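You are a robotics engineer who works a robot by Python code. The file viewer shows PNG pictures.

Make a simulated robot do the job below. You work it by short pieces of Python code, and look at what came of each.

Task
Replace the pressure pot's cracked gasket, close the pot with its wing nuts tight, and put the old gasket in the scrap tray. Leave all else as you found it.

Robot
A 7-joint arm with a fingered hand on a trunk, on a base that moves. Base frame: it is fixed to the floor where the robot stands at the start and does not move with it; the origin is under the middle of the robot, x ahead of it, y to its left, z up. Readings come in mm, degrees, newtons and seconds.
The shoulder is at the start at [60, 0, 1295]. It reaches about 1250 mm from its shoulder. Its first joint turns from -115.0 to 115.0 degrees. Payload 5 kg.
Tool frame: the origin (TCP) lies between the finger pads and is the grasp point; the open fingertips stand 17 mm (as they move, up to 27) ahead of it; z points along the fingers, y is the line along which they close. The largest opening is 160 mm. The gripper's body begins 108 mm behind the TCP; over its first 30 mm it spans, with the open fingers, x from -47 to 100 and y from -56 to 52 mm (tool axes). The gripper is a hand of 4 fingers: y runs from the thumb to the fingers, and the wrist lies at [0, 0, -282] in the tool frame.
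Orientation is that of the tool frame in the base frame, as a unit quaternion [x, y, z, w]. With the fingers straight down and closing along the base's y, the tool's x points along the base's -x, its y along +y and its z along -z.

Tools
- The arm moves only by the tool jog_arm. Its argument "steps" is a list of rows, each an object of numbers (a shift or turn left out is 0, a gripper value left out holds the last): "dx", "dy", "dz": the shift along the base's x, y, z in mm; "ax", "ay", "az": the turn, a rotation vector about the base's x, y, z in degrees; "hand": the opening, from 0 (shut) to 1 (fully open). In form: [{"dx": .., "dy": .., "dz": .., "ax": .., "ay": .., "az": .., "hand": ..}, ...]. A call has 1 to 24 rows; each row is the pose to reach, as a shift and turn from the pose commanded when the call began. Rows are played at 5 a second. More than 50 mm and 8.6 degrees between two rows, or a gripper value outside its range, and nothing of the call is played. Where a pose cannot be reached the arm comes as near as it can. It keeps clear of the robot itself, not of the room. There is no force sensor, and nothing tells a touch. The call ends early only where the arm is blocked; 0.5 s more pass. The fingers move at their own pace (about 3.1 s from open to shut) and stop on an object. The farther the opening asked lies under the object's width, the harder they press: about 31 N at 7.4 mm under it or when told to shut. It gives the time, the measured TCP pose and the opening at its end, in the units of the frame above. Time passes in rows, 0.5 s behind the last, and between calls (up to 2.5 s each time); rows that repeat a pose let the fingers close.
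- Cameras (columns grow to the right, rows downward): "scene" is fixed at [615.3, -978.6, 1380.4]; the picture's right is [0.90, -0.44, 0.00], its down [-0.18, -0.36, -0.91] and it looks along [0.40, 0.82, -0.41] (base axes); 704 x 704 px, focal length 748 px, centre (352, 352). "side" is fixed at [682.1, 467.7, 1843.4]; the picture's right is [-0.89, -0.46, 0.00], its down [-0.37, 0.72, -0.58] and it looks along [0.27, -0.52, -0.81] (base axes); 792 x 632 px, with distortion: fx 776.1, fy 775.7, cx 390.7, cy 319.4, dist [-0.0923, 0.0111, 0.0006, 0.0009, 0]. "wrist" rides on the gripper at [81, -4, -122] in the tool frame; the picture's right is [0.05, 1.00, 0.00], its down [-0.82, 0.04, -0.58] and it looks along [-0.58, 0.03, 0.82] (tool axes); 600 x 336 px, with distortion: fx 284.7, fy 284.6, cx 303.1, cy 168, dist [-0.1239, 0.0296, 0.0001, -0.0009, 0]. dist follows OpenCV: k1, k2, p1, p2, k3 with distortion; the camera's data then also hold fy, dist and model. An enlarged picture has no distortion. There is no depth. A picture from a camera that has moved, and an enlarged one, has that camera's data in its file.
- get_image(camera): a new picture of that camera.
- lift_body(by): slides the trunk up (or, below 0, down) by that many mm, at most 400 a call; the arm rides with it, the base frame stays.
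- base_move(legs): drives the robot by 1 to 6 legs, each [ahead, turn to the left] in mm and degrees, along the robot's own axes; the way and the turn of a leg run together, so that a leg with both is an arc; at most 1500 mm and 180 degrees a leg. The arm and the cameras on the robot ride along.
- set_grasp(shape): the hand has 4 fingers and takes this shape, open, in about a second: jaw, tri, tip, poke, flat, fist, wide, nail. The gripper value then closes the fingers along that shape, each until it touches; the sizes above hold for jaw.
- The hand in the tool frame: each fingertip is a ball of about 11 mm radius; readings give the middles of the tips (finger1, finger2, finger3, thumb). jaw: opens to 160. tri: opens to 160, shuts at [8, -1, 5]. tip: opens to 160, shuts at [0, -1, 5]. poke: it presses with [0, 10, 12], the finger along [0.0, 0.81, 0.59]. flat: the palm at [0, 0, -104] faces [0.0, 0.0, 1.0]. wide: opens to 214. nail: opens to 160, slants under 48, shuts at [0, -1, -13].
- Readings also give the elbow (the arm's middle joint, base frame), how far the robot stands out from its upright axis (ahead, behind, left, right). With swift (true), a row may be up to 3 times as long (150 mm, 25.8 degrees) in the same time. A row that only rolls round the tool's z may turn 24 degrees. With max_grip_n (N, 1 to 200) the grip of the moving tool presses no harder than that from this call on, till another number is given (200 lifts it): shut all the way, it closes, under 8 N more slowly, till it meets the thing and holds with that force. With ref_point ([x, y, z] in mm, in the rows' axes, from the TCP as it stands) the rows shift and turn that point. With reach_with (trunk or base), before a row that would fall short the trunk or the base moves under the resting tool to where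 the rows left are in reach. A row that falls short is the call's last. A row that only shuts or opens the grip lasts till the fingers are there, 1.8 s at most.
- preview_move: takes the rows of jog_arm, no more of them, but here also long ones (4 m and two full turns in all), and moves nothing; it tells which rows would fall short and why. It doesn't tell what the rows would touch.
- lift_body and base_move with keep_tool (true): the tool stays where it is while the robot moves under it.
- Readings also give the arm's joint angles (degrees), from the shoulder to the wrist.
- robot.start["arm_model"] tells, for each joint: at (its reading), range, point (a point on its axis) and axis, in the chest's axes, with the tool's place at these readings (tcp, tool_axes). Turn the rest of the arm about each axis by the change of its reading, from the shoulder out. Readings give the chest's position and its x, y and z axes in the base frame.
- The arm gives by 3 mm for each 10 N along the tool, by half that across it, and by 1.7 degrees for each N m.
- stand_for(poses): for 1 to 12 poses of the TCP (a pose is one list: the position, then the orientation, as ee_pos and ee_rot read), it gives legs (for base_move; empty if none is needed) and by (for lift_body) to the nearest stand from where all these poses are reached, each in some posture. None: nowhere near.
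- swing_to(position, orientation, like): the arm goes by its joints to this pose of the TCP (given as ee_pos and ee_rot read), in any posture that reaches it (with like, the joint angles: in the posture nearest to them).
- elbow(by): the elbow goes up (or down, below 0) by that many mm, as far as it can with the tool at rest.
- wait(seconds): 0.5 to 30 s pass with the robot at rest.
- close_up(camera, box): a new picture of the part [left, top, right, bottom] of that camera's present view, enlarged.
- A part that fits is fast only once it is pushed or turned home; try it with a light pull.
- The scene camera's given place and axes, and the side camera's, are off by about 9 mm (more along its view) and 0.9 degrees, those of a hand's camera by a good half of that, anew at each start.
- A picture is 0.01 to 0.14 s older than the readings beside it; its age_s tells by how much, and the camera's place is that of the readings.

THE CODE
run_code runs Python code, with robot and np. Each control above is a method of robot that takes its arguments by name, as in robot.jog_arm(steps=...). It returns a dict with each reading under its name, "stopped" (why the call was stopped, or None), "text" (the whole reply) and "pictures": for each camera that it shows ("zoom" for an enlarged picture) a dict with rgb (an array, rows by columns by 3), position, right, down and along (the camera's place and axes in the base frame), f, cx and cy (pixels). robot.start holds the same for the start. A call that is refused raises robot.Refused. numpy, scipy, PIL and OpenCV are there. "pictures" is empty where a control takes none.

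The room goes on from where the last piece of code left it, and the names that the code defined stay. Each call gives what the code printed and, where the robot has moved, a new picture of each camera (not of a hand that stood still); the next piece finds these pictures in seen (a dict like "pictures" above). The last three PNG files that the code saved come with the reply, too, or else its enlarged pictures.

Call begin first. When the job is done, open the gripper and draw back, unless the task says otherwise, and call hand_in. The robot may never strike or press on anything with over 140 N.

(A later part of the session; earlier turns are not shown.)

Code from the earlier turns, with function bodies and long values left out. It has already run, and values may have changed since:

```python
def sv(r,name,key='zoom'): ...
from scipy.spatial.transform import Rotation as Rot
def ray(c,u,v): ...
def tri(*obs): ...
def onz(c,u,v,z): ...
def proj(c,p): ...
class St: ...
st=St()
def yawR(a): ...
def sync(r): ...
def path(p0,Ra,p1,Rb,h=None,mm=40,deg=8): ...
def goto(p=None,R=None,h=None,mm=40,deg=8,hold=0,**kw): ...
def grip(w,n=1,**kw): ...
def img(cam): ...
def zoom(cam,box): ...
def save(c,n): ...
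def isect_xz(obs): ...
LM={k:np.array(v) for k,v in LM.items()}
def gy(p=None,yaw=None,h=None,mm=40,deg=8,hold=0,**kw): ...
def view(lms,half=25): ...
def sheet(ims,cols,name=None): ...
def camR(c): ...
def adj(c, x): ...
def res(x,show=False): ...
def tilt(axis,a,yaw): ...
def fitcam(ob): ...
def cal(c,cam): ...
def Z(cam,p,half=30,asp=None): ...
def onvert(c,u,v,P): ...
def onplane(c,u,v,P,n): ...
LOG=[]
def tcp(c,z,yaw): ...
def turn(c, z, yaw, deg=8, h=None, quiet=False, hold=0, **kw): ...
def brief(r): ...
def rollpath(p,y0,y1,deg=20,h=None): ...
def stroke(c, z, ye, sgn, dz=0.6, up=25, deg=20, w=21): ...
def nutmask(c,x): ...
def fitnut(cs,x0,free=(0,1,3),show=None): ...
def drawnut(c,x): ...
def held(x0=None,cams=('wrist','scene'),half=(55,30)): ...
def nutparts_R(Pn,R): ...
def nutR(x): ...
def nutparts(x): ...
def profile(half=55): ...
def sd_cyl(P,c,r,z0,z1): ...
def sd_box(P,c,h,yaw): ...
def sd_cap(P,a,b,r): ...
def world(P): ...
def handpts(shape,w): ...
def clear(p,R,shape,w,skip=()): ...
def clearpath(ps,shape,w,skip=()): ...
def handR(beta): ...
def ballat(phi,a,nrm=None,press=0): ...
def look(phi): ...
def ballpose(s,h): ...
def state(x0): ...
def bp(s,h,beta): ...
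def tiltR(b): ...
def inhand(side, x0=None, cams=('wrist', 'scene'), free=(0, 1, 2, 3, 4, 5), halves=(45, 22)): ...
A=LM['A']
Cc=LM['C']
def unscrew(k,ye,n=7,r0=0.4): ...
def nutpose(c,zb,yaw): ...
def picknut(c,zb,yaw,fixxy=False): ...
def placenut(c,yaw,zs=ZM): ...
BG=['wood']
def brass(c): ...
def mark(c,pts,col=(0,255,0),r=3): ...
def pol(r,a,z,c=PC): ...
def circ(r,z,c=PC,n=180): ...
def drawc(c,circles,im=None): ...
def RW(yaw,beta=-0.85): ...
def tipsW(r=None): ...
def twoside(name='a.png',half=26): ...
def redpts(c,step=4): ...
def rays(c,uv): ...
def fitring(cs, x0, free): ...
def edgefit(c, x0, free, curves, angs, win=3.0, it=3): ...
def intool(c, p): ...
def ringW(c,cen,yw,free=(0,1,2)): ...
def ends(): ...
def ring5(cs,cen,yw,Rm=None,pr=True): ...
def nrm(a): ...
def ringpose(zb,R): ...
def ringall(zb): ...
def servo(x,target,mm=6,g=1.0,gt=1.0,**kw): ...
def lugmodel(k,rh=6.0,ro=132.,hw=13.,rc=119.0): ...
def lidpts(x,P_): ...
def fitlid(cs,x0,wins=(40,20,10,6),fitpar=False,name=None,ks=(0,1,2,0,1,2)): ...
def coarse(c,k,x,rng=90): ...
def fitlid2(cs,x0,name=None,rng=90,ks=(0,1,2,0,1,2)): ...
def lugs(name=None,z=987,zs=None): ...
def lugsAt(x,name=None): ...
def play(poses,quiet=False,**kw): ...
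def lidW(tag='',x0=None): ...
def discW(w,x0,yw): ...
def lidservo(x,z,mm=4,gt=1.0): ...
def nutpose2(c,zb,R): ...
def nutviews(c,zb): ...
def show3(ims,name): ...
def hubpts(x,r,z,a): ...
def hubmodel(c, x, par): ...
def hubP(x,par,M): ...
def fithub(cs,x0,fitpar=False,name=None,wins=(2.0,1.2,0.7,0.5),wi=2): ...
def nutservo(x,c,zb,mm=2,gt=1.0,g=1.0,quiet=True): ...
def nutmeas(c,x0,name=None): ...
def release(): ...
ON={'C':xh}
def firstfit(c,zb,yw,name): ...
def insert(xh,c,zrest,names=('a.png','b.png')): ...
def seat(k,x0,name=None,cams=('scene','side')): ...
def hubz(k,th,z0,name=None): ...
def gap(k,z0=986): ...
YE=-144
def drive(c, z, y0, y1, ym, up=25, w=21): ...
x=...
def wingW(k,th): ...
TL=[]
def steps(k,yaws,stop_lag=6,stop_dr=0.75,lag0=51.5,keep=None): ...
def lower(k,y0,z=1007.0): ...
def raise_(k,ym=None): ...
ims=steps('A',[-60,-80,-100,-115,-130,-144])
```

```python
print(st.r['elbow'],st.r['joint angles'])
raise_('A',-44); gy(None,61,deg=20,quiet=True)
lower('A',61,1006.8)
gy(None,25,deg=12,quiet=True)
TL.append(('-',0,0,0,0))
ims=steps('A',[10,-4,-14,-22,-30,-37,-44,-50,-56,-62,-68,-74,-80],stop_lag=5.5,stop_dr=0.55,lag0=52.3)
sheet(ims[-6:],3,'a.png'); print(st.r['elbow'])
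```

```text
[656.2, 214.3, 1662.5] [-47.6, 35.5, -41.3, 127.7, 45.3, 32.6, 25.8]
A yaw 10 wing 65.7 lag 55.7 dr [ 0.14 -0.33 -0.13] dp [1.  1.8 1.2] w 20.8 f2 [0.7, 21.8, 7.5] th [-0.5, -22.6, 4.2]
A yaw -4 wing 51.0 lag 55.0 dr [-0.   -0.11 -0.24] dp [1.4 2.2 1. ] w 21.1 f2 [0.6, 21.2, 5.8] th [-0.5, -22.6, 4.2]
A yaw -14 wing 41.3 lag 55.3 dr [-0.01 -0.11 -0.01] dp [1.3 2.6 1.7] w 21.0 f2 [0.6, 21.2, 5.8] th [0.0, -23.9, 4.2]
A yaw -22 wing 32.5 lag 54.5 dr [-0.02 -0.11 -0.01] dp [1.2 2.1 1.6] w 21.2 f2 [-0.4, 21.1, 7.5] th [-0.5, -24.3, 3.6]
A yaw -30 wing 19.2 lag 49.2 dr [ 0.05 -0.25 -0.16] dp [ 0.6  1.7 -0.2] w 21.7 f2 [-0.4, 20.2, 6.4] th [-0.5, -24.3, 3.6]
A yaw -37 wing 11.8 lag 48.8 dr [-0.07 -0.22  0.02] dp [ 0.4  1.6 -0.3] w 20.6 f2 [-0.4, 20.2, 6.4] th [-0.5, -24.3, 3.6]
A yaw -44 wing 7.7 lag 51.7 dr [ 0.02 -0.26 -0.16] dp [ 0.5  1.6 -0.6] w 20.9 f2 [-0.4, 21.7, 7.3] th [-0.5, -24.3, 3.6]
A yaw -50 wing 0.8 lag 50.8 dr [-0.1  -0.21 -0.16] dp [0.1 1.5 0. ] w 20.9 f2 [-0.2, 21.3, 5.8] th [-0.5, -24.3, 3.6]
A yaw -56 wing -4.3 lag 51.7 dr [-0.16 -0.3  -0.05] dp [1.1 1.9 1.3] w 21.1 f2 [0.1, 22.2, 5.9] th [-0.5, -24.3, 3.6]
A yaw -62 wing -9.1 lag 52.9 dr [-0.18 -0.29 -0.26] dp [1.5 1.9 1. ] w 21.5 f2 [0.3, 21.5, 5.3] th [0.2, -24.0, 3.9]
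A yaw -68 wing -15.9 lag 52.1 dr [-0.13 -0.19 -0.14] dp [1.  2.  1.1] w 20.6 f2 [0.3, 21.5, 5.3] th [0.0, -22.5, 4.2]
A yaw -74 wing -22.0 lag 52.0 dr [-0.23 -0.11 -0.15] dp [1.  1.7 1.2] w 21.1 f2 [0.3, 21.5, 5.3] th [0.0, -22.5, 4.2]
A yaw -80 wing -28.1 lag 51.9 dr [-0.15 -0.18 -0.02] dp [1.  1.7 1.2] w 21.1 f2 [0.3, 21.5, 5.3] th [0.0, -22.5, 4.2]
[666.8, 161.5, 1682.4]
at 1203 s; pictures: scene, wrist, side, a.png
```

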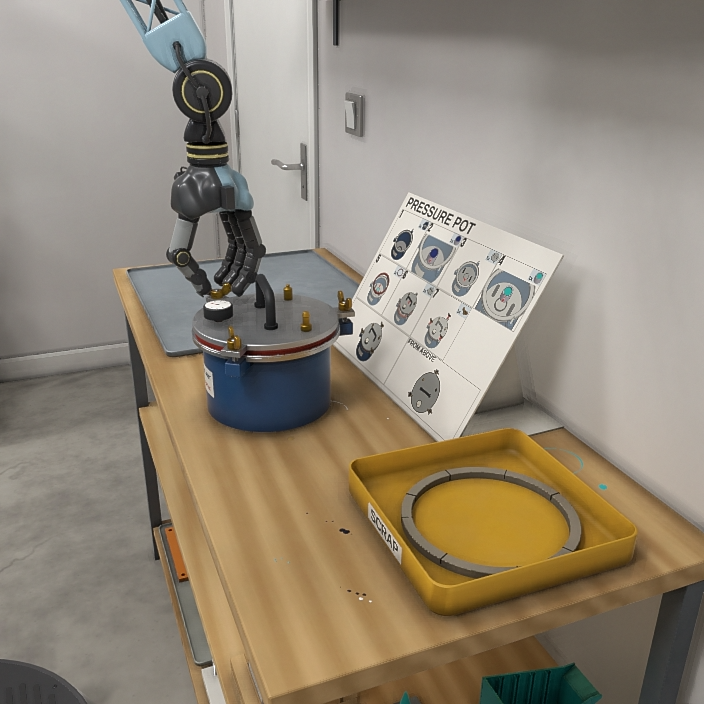

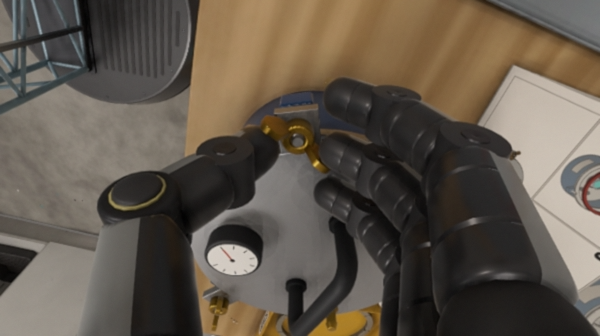

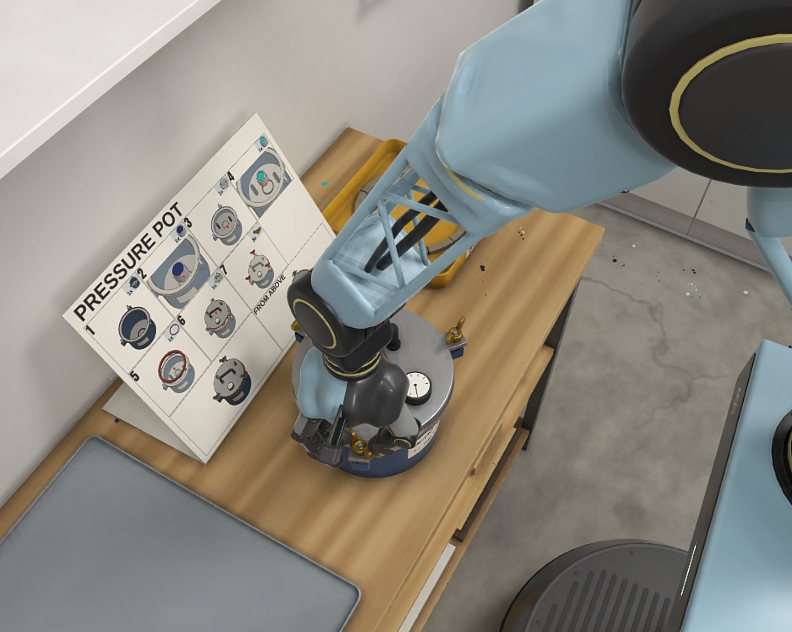

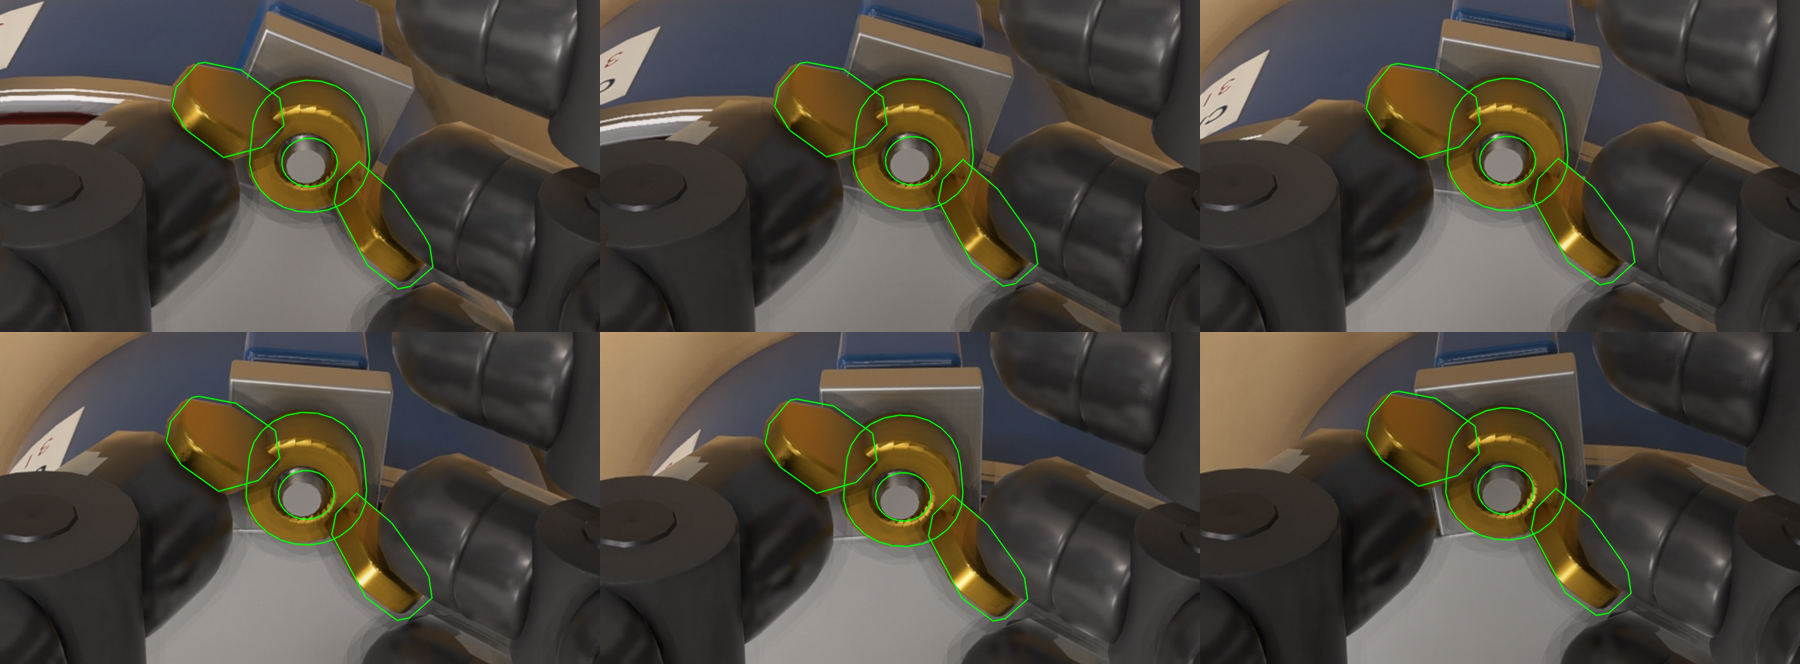

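```python
ims=steps('A',[-86,-92,-98,-104,-110,-116,-122,-128,-134,-140],stop_lag=5.5,stop_dr=0.55,lag0=52.3)
```

```text
A yaw -86 wing -33.5 lag 52.5 dr [-0.16 -0.17  0.05] dp [0.9 1.9 1.2] w 21.0 f2 [0.3, 21.5, 5.3] th [0.0, -22.5, 4.2]
A yaw -92 wing -37.6 lag 54.4 dr [-0.16 -0.16  0.06] dp [1.  2.1 1.2] w 21.0 f2 [0.3, 21.5, 5.3] th [0.0, -22.5, 4.2]
A yaw -98 wing -42.4 lag 55.6 dr [0.   0.   0.13] dp [0.7 1.6 1.2] w 21.0 f2 [0.3, 21.5, 5.3] th [0.0, -22.5, 4.2]
A yaw -104 wing -48.7 lag 55.3 dr [-0.09 -0.07  0.03] dp [0.6 2.1 1.2] w 20.9 f2 [0.3, 21.5, 5.3] th [0.0, -22.5, 4.2]
A yaw -110 wing -56.1 lag 53.9 dr [-0.16  0.03  0.05] dp [0.  1.7 1.3] w 21.0 f2 [0.3, 21.5, 5.3] th [0.0, -22.5, 4.2]
A yaw -116 wing -60.9 lag 55.1 dr [-0.22  0.13 -0.09] dp [-0.2  1.7  0.9] w 21.4 f2 [0.3, 21.5, 5.3] th [0.0, -22.5, 4.2]
A yaw -122 wing -66.4 lag 55.6 dr [-0.21  0.14 -0.  ] dp [0.  1.5 1.4] w 20.9 f2 [0.3, 21.5, 5.3] th [-0.2, -23.8, 3.9]
A yaw -128 wing -72.9 lag 55.1 dr [-0.25  0.26  0.1 ] dp [-0.1  1.6  1.4] w 20.9 f2 [0.3, 21.5, 5.3] th [0.0, -23.7, 3.7]
A yaw -134 wing -78.0 lag 56.0 dr [-0.28  0.38 -0.1 ] dp [-0.4  2.   1.2] w 20.7 f2 [0.3, 21.5, 5.3] th [0.0, -23.7, 3.7]
A yaw -140 wing -83.7 lag 56.3 dr [-0.26  0.39  0.13] dp [-0.5  1.7  1.2] w 20.7 f2 [0.3, 21.5, 5.3] th [0.0, -23.7, 3.7]
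at 1209 s; pictures: scene, wrist, side, 2084_zoom.png, 2087_zoom.png, 2090_zoom.png
```

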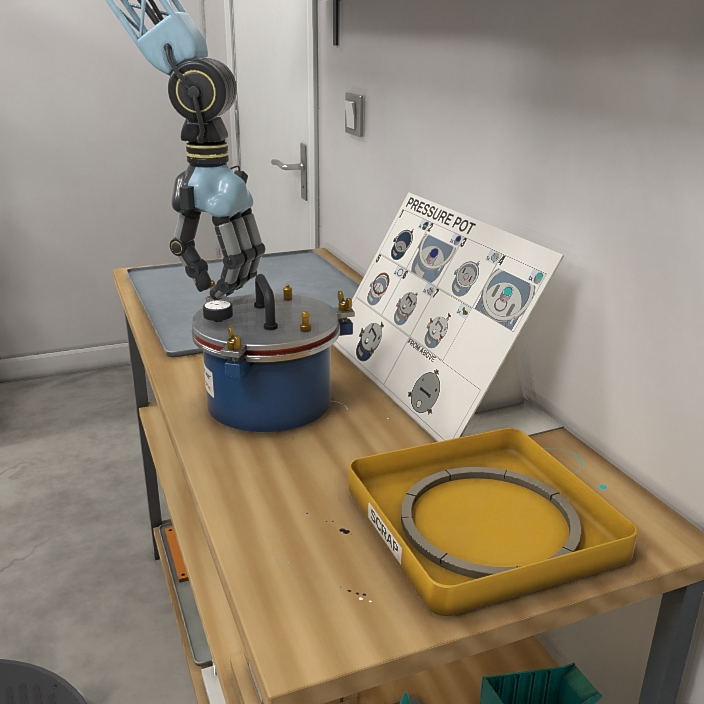

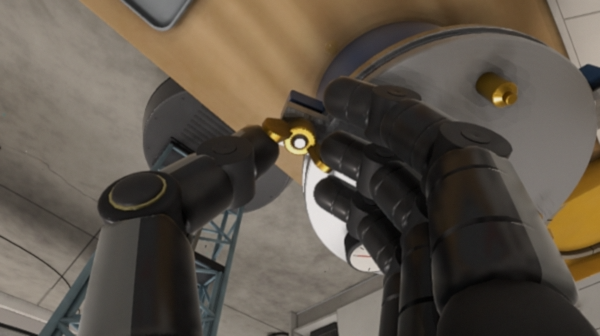

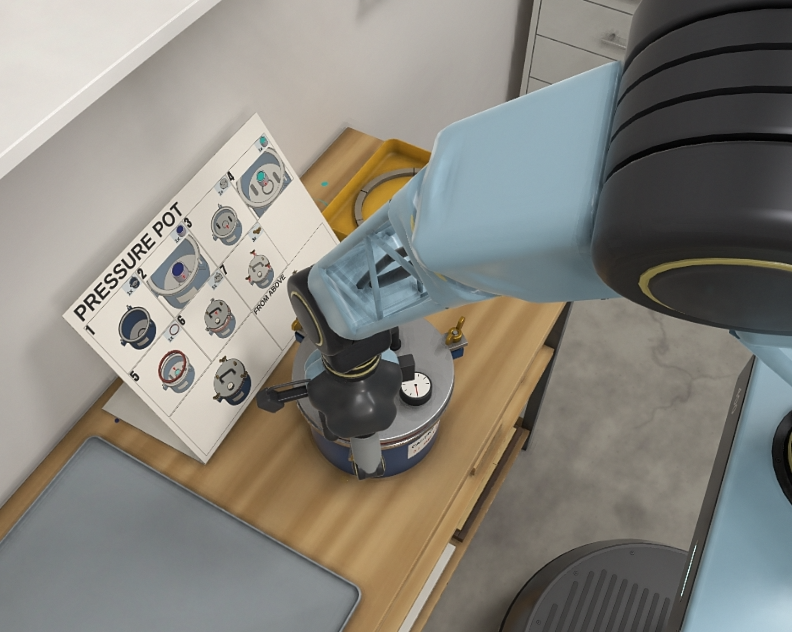

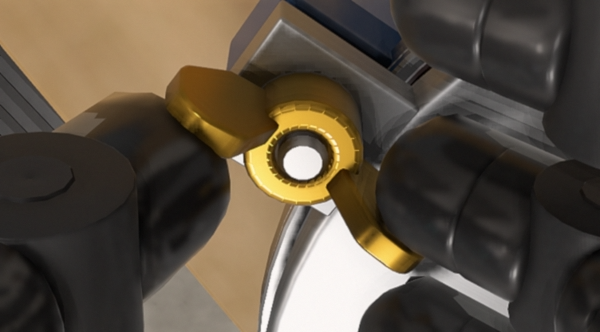

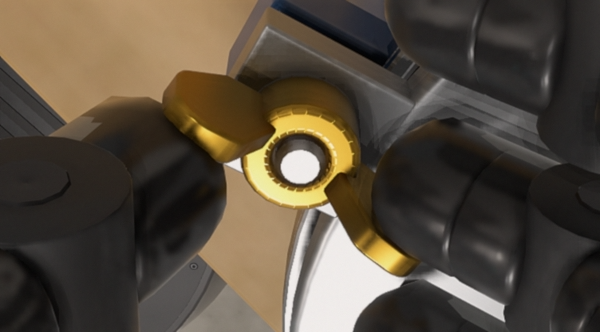

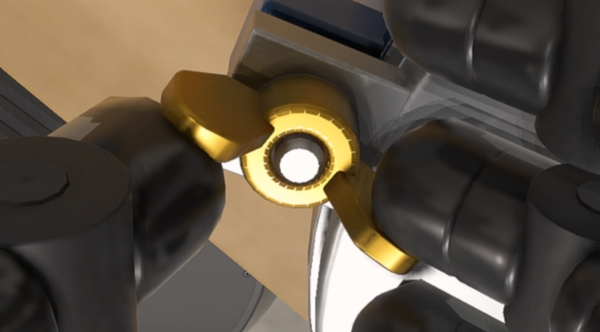

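```python
ims=steps('A',[-146,-152,-158,-164,-170,-176],stop_lag=7,stop_dr=0.5,lag0=52.3)
```

```text
A yaw -146 wing -88.5 lag 57.5 dr [-0.1   0.33  0.44] dp [-1.3  1.2  0.4] w 21.3 f2 [0.3, 21.5, 5.3] th [0.0, -23.7, 3.7]
A yaw -152 wing -94.6 lag 57.4 dr [-0.28  0.17 -0.09] dp [-1.3  1.2  0.4] w 21.2 f2 [0.0, 20.9, 6.2] th [0.0, -23.7, 3.7]
A yaw -158 wing -101.8 lag 56.2 dr [-0.38  0.16  0.26] dp [-1.2  1.4  0.4] w 20.9 f2 [0.0, 20.9, 6.2] th [0.0, -23.7, 3.7]
A yaw -164 wing -108.4 lag 55.6 dr [-0.26  0.2   0.44] dp [-1.3  1.5  0.4] w 21.0 f2 [0.0, 20.9, 6.2] th [0.0, -23.7, 3.7]
A yaw -170 wing -115.2 lag 54.8 dr [-0.14  0.33  0.21] dp [-1.2  1.6  0.3] w 21.0 f2 [0.0, 20.9, 6.2] th [0.0, -23.7, 3.7]
A yaw -176 wing -119.4 lag 56.6 dr [-0.02  0.46  0.13] dp [-1.2  1.7  0.3] w 21.0 f2 [0.3, 21.2, 6.6] th [0.0, -23.7, 3.7]
at 1213 s; pictures: scene, wrist, side, 2103_zoom.png, 2106_zoom.png, 2109_zoom.png
```

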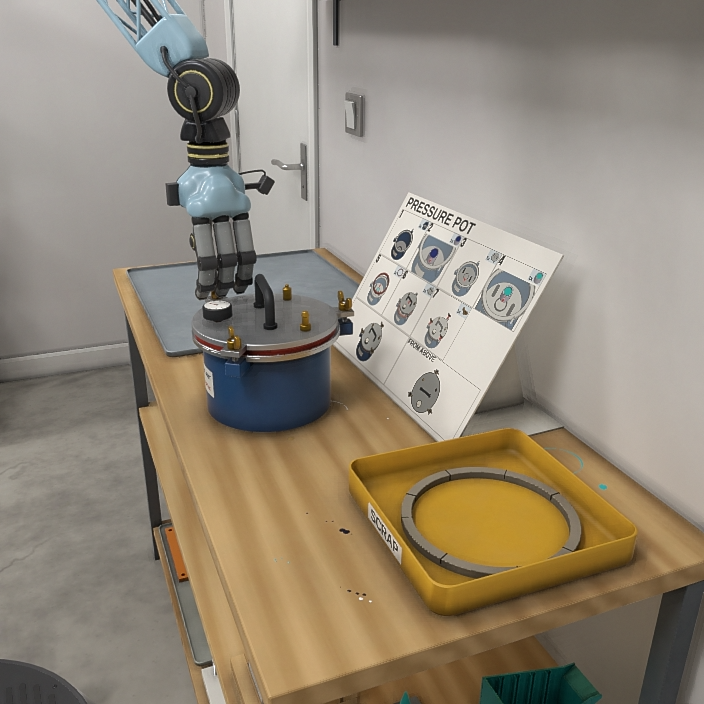

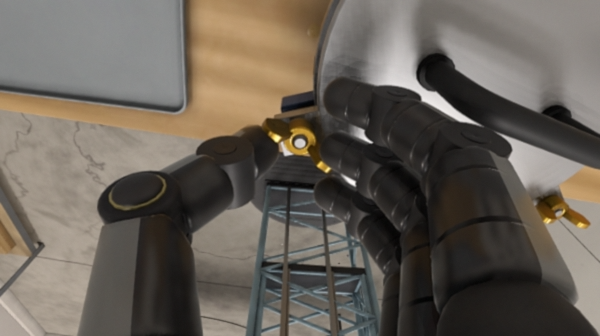

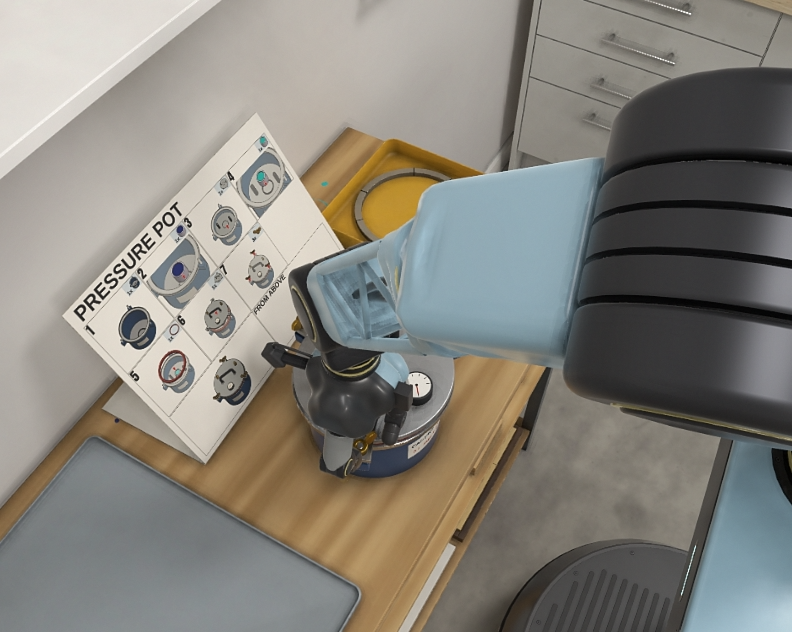

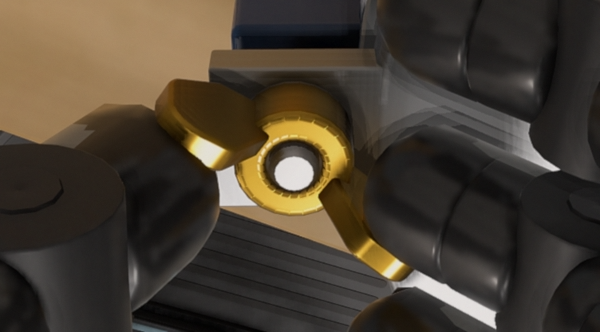

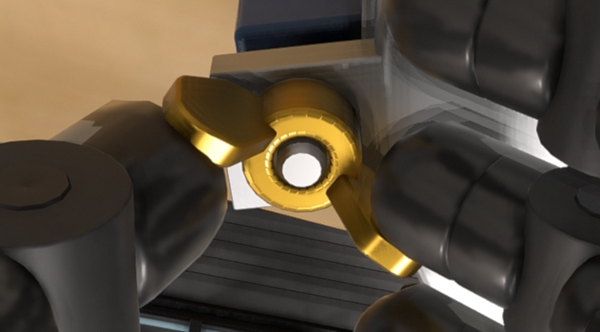

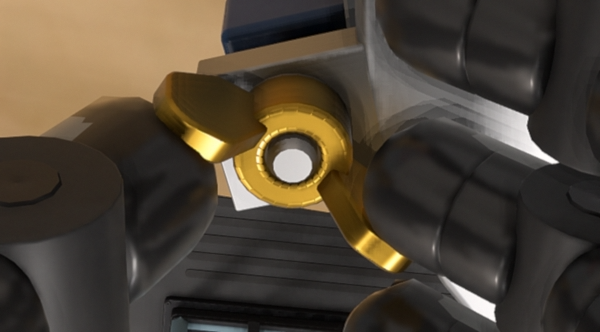

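```python
raise_('A')
gy(np.r_[LM['A'][:2],1068],mm=20,quiet=True)
gy(None,61,deg=20,quiet=True)
print(st.p,st.yaw)
for k,th in [('A',60.6),('B',87),('C',87)]:
    x,cs=hubz(k,th,984.2,name='h'+k+'.png'); print(k,np.round(x,2))
```

```text
[ 909.56  110.33 1068.  ] 61
A [909.62 110.41 982.38  62.51   0.     0.  ]
B [874.4  -92.05 984.42  87.22   0.     0.  ]
C [1067.82  -22.05  984.26   86.63    0.      0.  ]
at 1219 s; pictures: scene, wrist, side, hA.png, hB.png, hC.png
```

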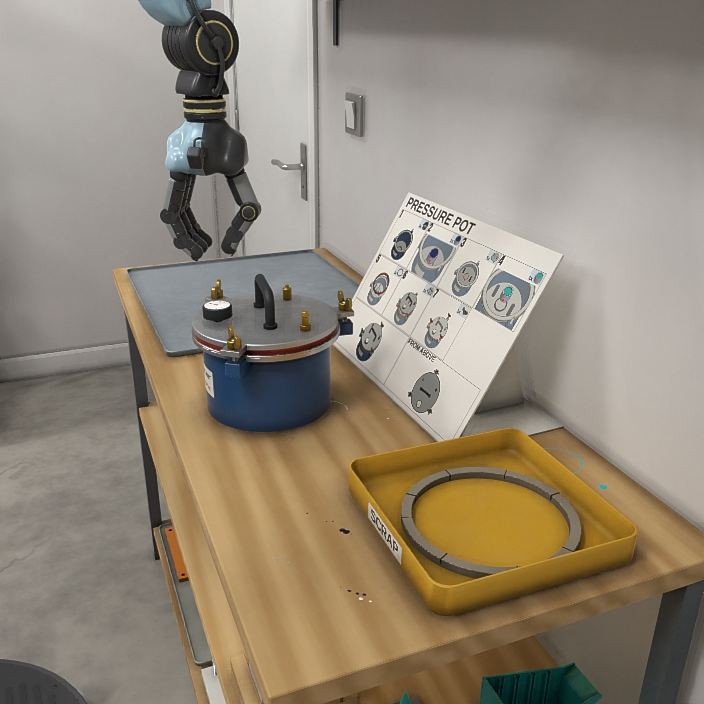

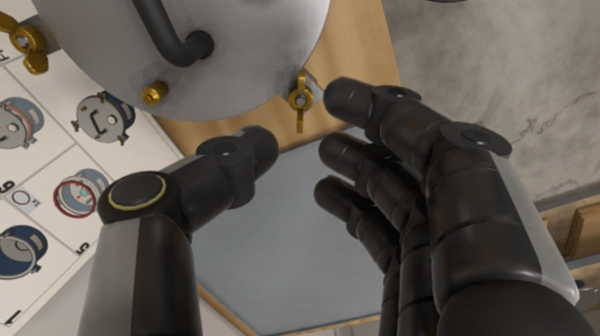

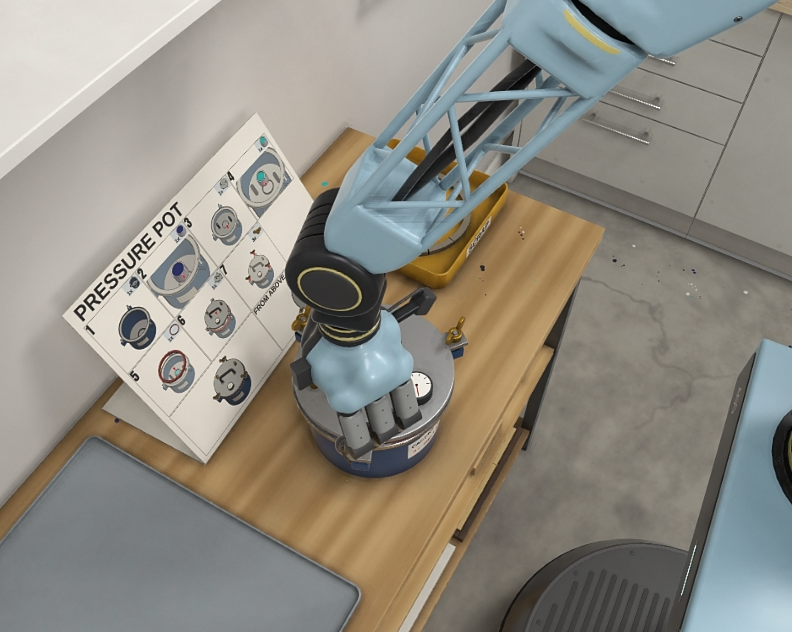

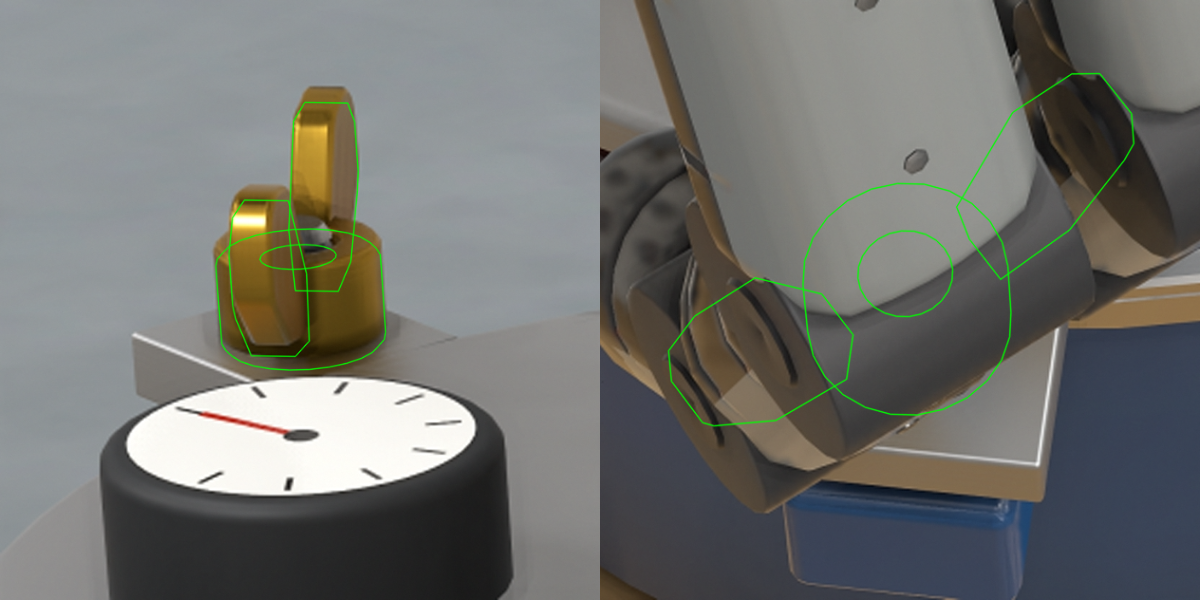

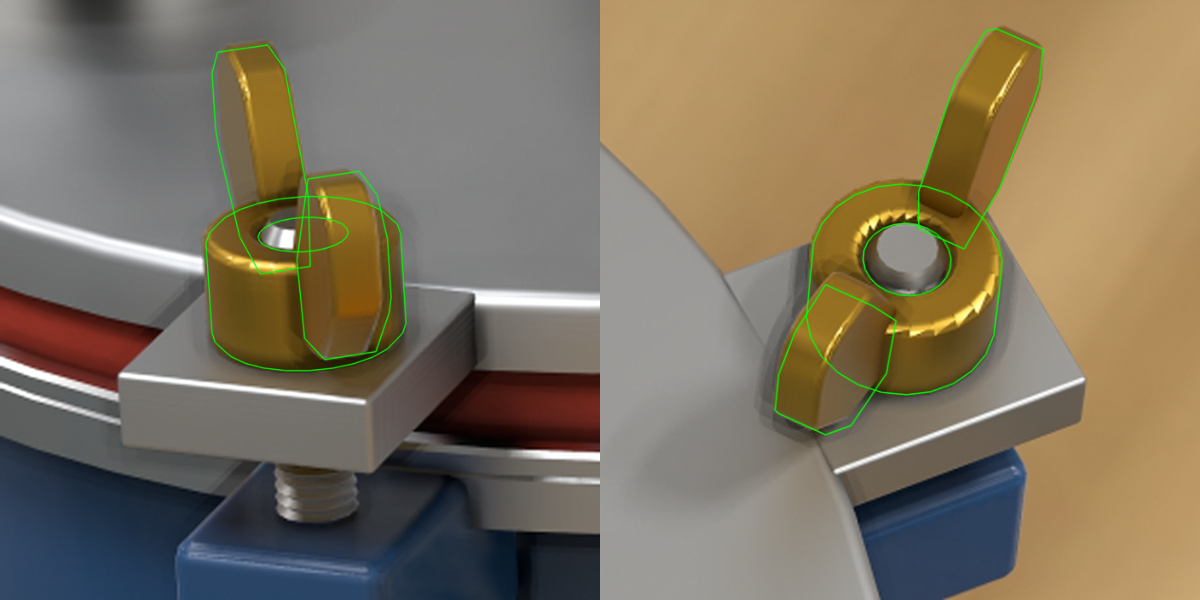

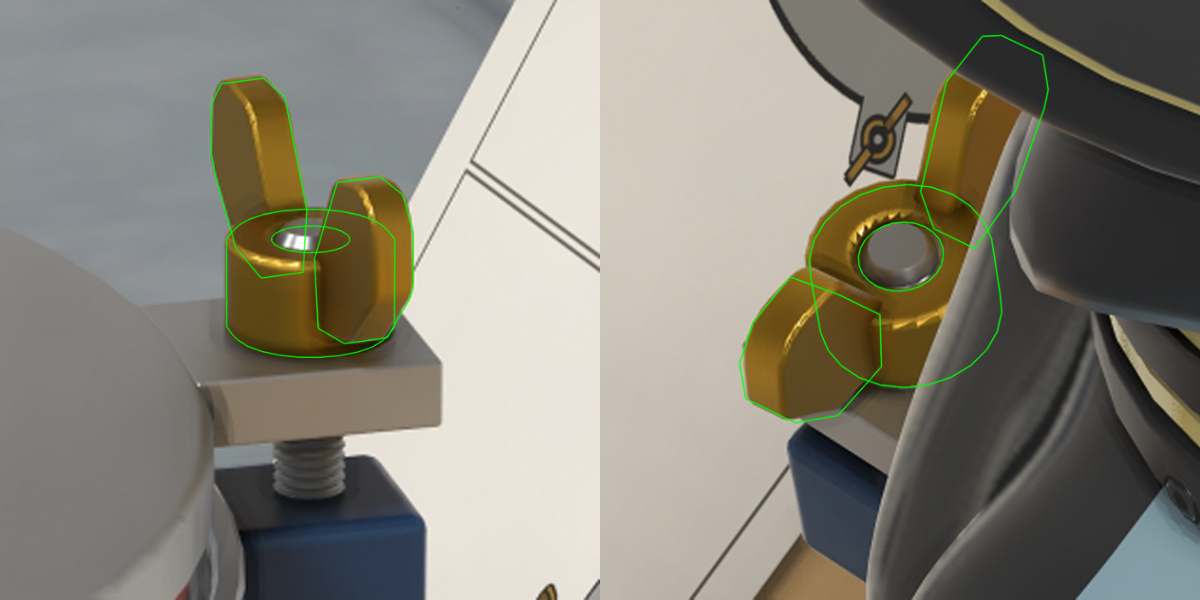

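```python
gy(np.r_[LM['B'][:2],1068],mm=30,quiet=True,hold=1)
lower('B',61,1006.8)
TL.append(('-',0,0,0,0))
ims=steps('B',[30,15,0,-15,-30,-45,-60,-75,-90,-105,-118,-130,-140,-150],stop_lag=5.5,stop_dr=0.5,lag0=52.3)
```

```text
B yaw 30 wing 79.6 lag 49.6 dr [ 0.14 -0.08 -0.2 ] dp [0.4 1.8 1.8] w 21.6 f2 [0.3, 21.1, 5.6] th [0.0, -23.7, 3.7]
B yaw 15 wing 68.1 lag 53.1 dr [ 0.03 -0.23 -0.18] dp [0.3 1.6 1.8] w 21.7 f2 [-0.2, 21.6, 6.7] th [-0.6, -23.7, 3.9]
B yaw 0 wing 52.7 lag 52.7 dr [ 0.   -0.11  0.  ] dp [0.4 2.4 1.5] w 20.9 f2 [0.3, 21.0, 6.1] th [0.6, -22.7, 4.2]
B yaw -15 wing 35.3 lag 50.3 dr [ 0.08 -0.24  0.18] dp [0.9 2.9 1.5] w 20.0 f2 [0.3, 21.0, 6.1] th [0.6, -22.7, 4.2]
B yaw -30 wing 23.7 lag 53.7 dr [ 0.08 -0.14 -0.13] dp [2.  2.3 1.3] w 20.2 f2 [0.6, 21.0, 7.7] th [0.6, -22.7, 4.2]
B yaw -45 wing 17.0 lag 62.0 dr [ 0.02 -0.26  0.08] dp [0.2 1.  0.2] w 22.2 f2 [0.6, 21.2, 5.5] th [0.6, -22.7, 4.2]
at 1228 s; pictures: scene, wrist, side, 2143_zoom.png, 2146_zoom.png, 2149_zoom.png
```

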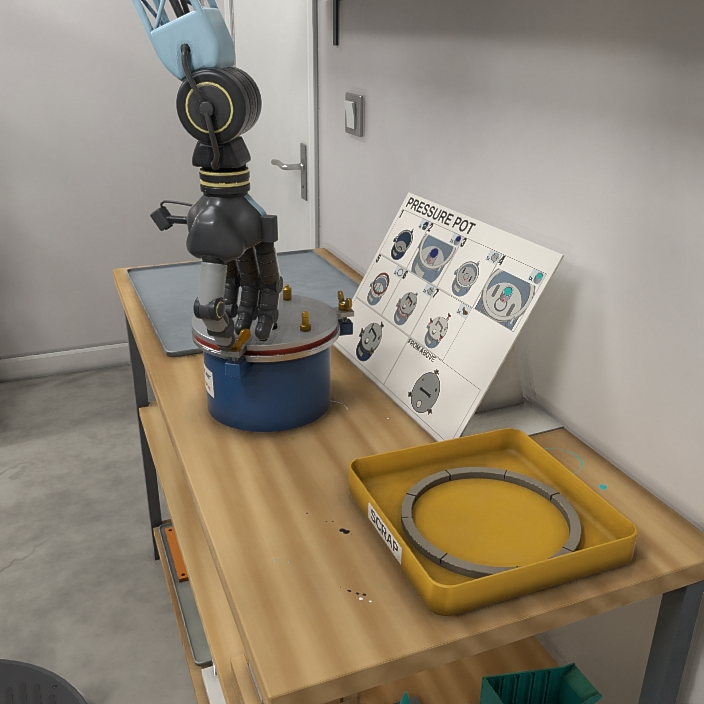

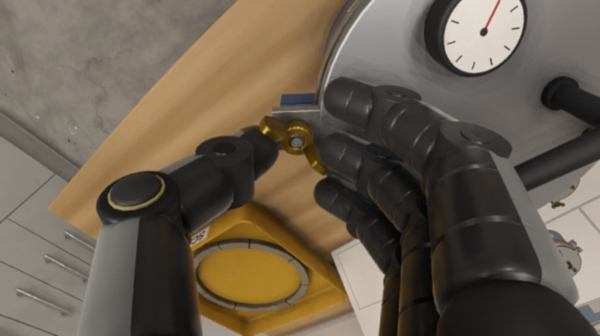

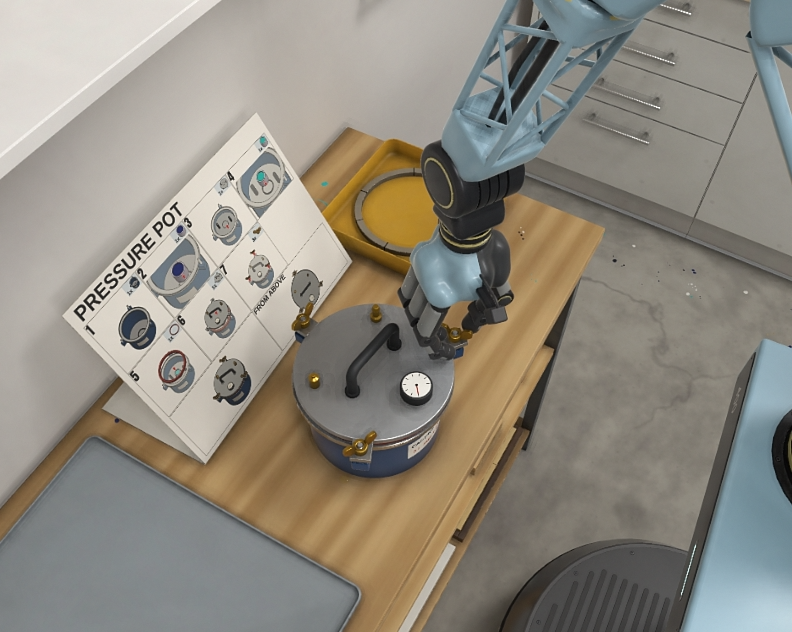

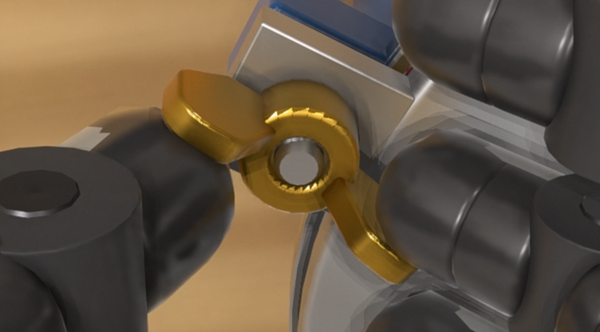

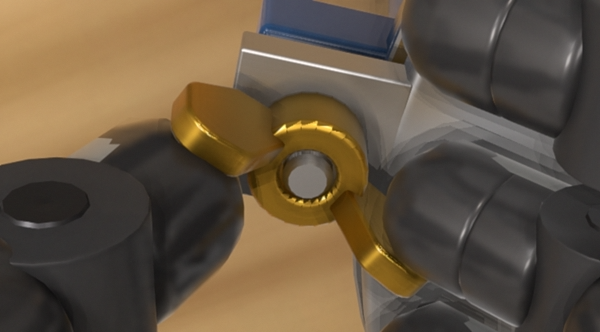

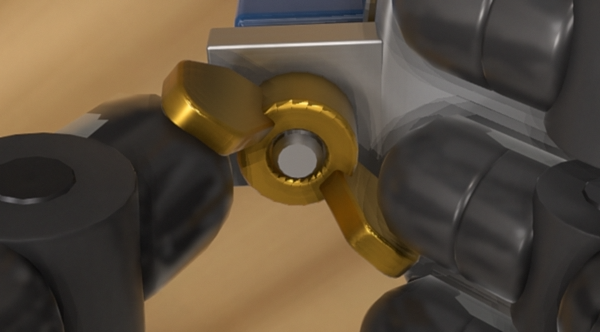

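```python
for th0 in (8,15):
    th,im=wingW('B',th0); print(th)
x,cs=hubz('B',10,984.1,name='hB.png'); print(np.round(x,2))
show3([ims[-1],im],'w.png')
```

```text
15.504380791369332
12.01394582200588
[874.4  -92.05 984.51   9.58   0.     0.  ]
at 1228 s; pictures: hB.png, w.png
```

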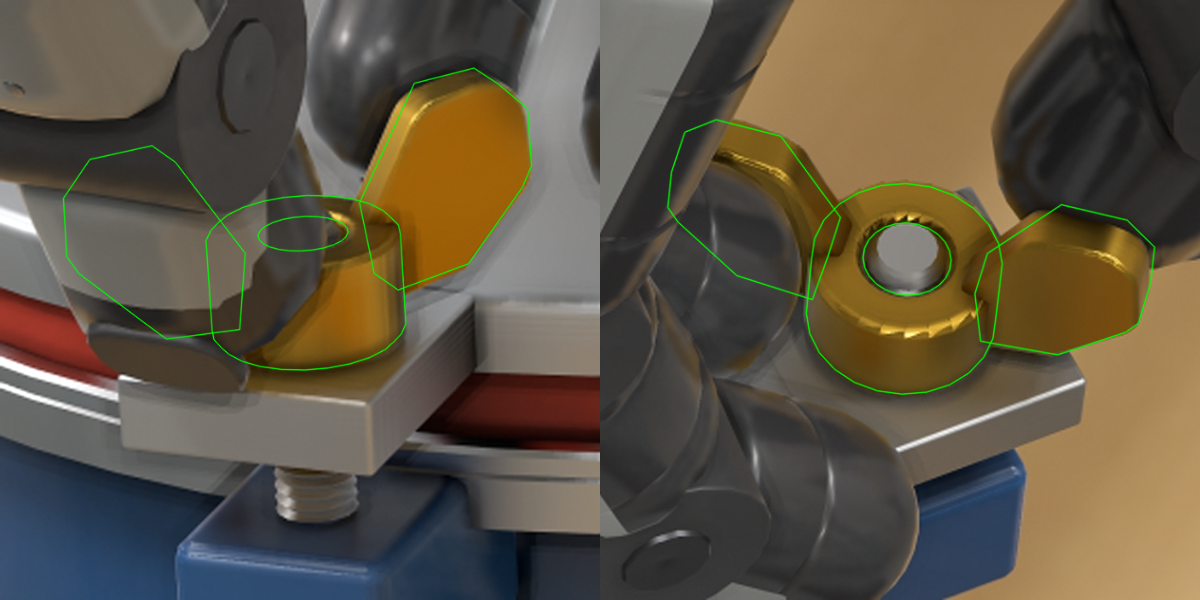

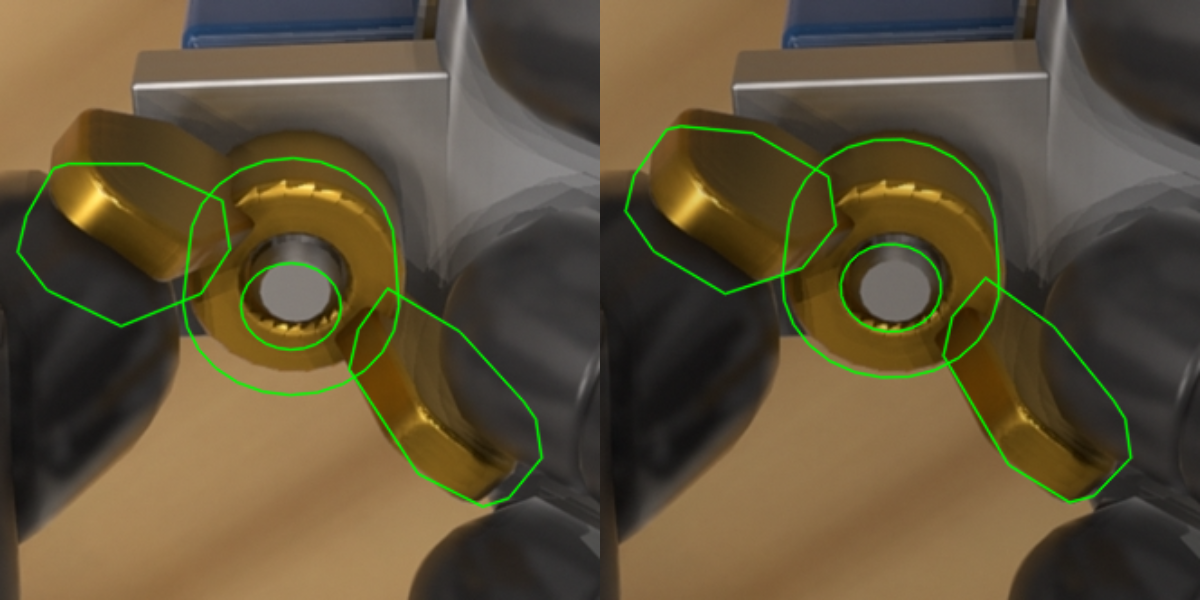

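```python
def steps2(k,yaws,stop_dr=0.5,stop_def=2.2,lag=54,ext=True):
    ims=[]
    for y in yaws:
        r=gy(None,y,deg=15,quiet=True,hold=1)
        e=(Rot.from_quat(r['ee_rot'])*st.R.inv()).as_rotvec(degrees=True); dp=np.array(r['ee_pos'])-st.p
        ft=np.array(r['fingertips'])
        th,im=wingW(k,y+lag); ims.append(im)
        x=hubz(k,y+lag,984.0)[0] if ext else np.zeros(6)
        span=ft[1][1]-ft[3][1]
        TL.append((k,y,th,th-y,e[2]))
        print(k,'yaw',round(y),'lagW',round(th-y,1),'lagS',round(x[3]-y,1),'z',round(x[2],2),'dr',e.round(2),'dp',dp.round(1),'w',r['gripper_width'],'span',round(span,1),'f2',ft[1],'th',ft[3])
        if e[2]>stop_dr or span>44+stop_def: break
    return ims
ims=steps2('B',[-57,-69,-81,-93,-105,-117,-129,-141])
```

```text
B yaw -57 lagW 62.7 lagS 53.5 z 984.22 dr [-0.01 -0.26  0.03] dp [0.5 0.7 0.5] w 21.5 span 45.3 f2 [ 0.6 21.2  5.5] th [  0.1 -24.1   4. ]
B yaw -69 lagW 59.6 lagS 51.1 z 984.3 dr [-0.04 -0.25 -0.06] dp [0.6 0.8 0.3] w 21.5 span 44.2 f2 [ 0.6 21.2  5.5] th [  0.2 -23.    3.9]
B yaw -81 lagW 56.8 lagS 48.8 z 984.21 dr [ 0.03 -0.32 -0.24] dp [1.  0.4 0.9] w 20.3 span 44.2 f2 [ 0.6 21.2  5.5] th [  0.2 -23.    3.9]
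B yaw -93 lagW 53.3 lagS 49.0 z 984.1 dr [-0.   -0.16  0.16] dp [1.3 0.6 0.9] w 21.1 span 44.2 f2 [ 0.6 21.2  5.5] th [  0.2 -23.    3.9]
B yaw -105 lagW 53.5 lagS 49.3 z 984.04 dr [-0.09 -0.07  0.21] dp [1.1 0.5 0.6] w 21.7 span 44.2 f2 [ 0.6 21.2  5.5] th [  0.2 -23.    3.9]
B yaw -117 lagW 56.5 lagS 50.2 z 983.98 dr [-0.1  -0.06  0.18] dp [0.  1.2 1.2] w 21.1 span 44.2 f2 [ 0.6 21.2  5.5] th [  0.2 -23.    3.9]
B yaw -129 lagW 55.0 lagS 50.8 z 984.02 dr [-0.05 -0.15  0.18] dp [0.1 1.7 0.8] w 21.1 span 44.2 f2 [ 0.6 21.2  5.5] th [  0.2 -23.    3.9]
B yaw -141 lagW 55.5 lagS 52.4 z 984.68 dr [0.   0.   0.15] dp [-0.3  2.5  0.6] w 22.1 span 44.2 f2 [ 0.6 21.2  5.5] th [  0.2 -23.    3.9]
at 1234 s; pictures: scene, wrist, side, 2210_zoom.png, 2212_zoom.png, 2214_zoom.png
```

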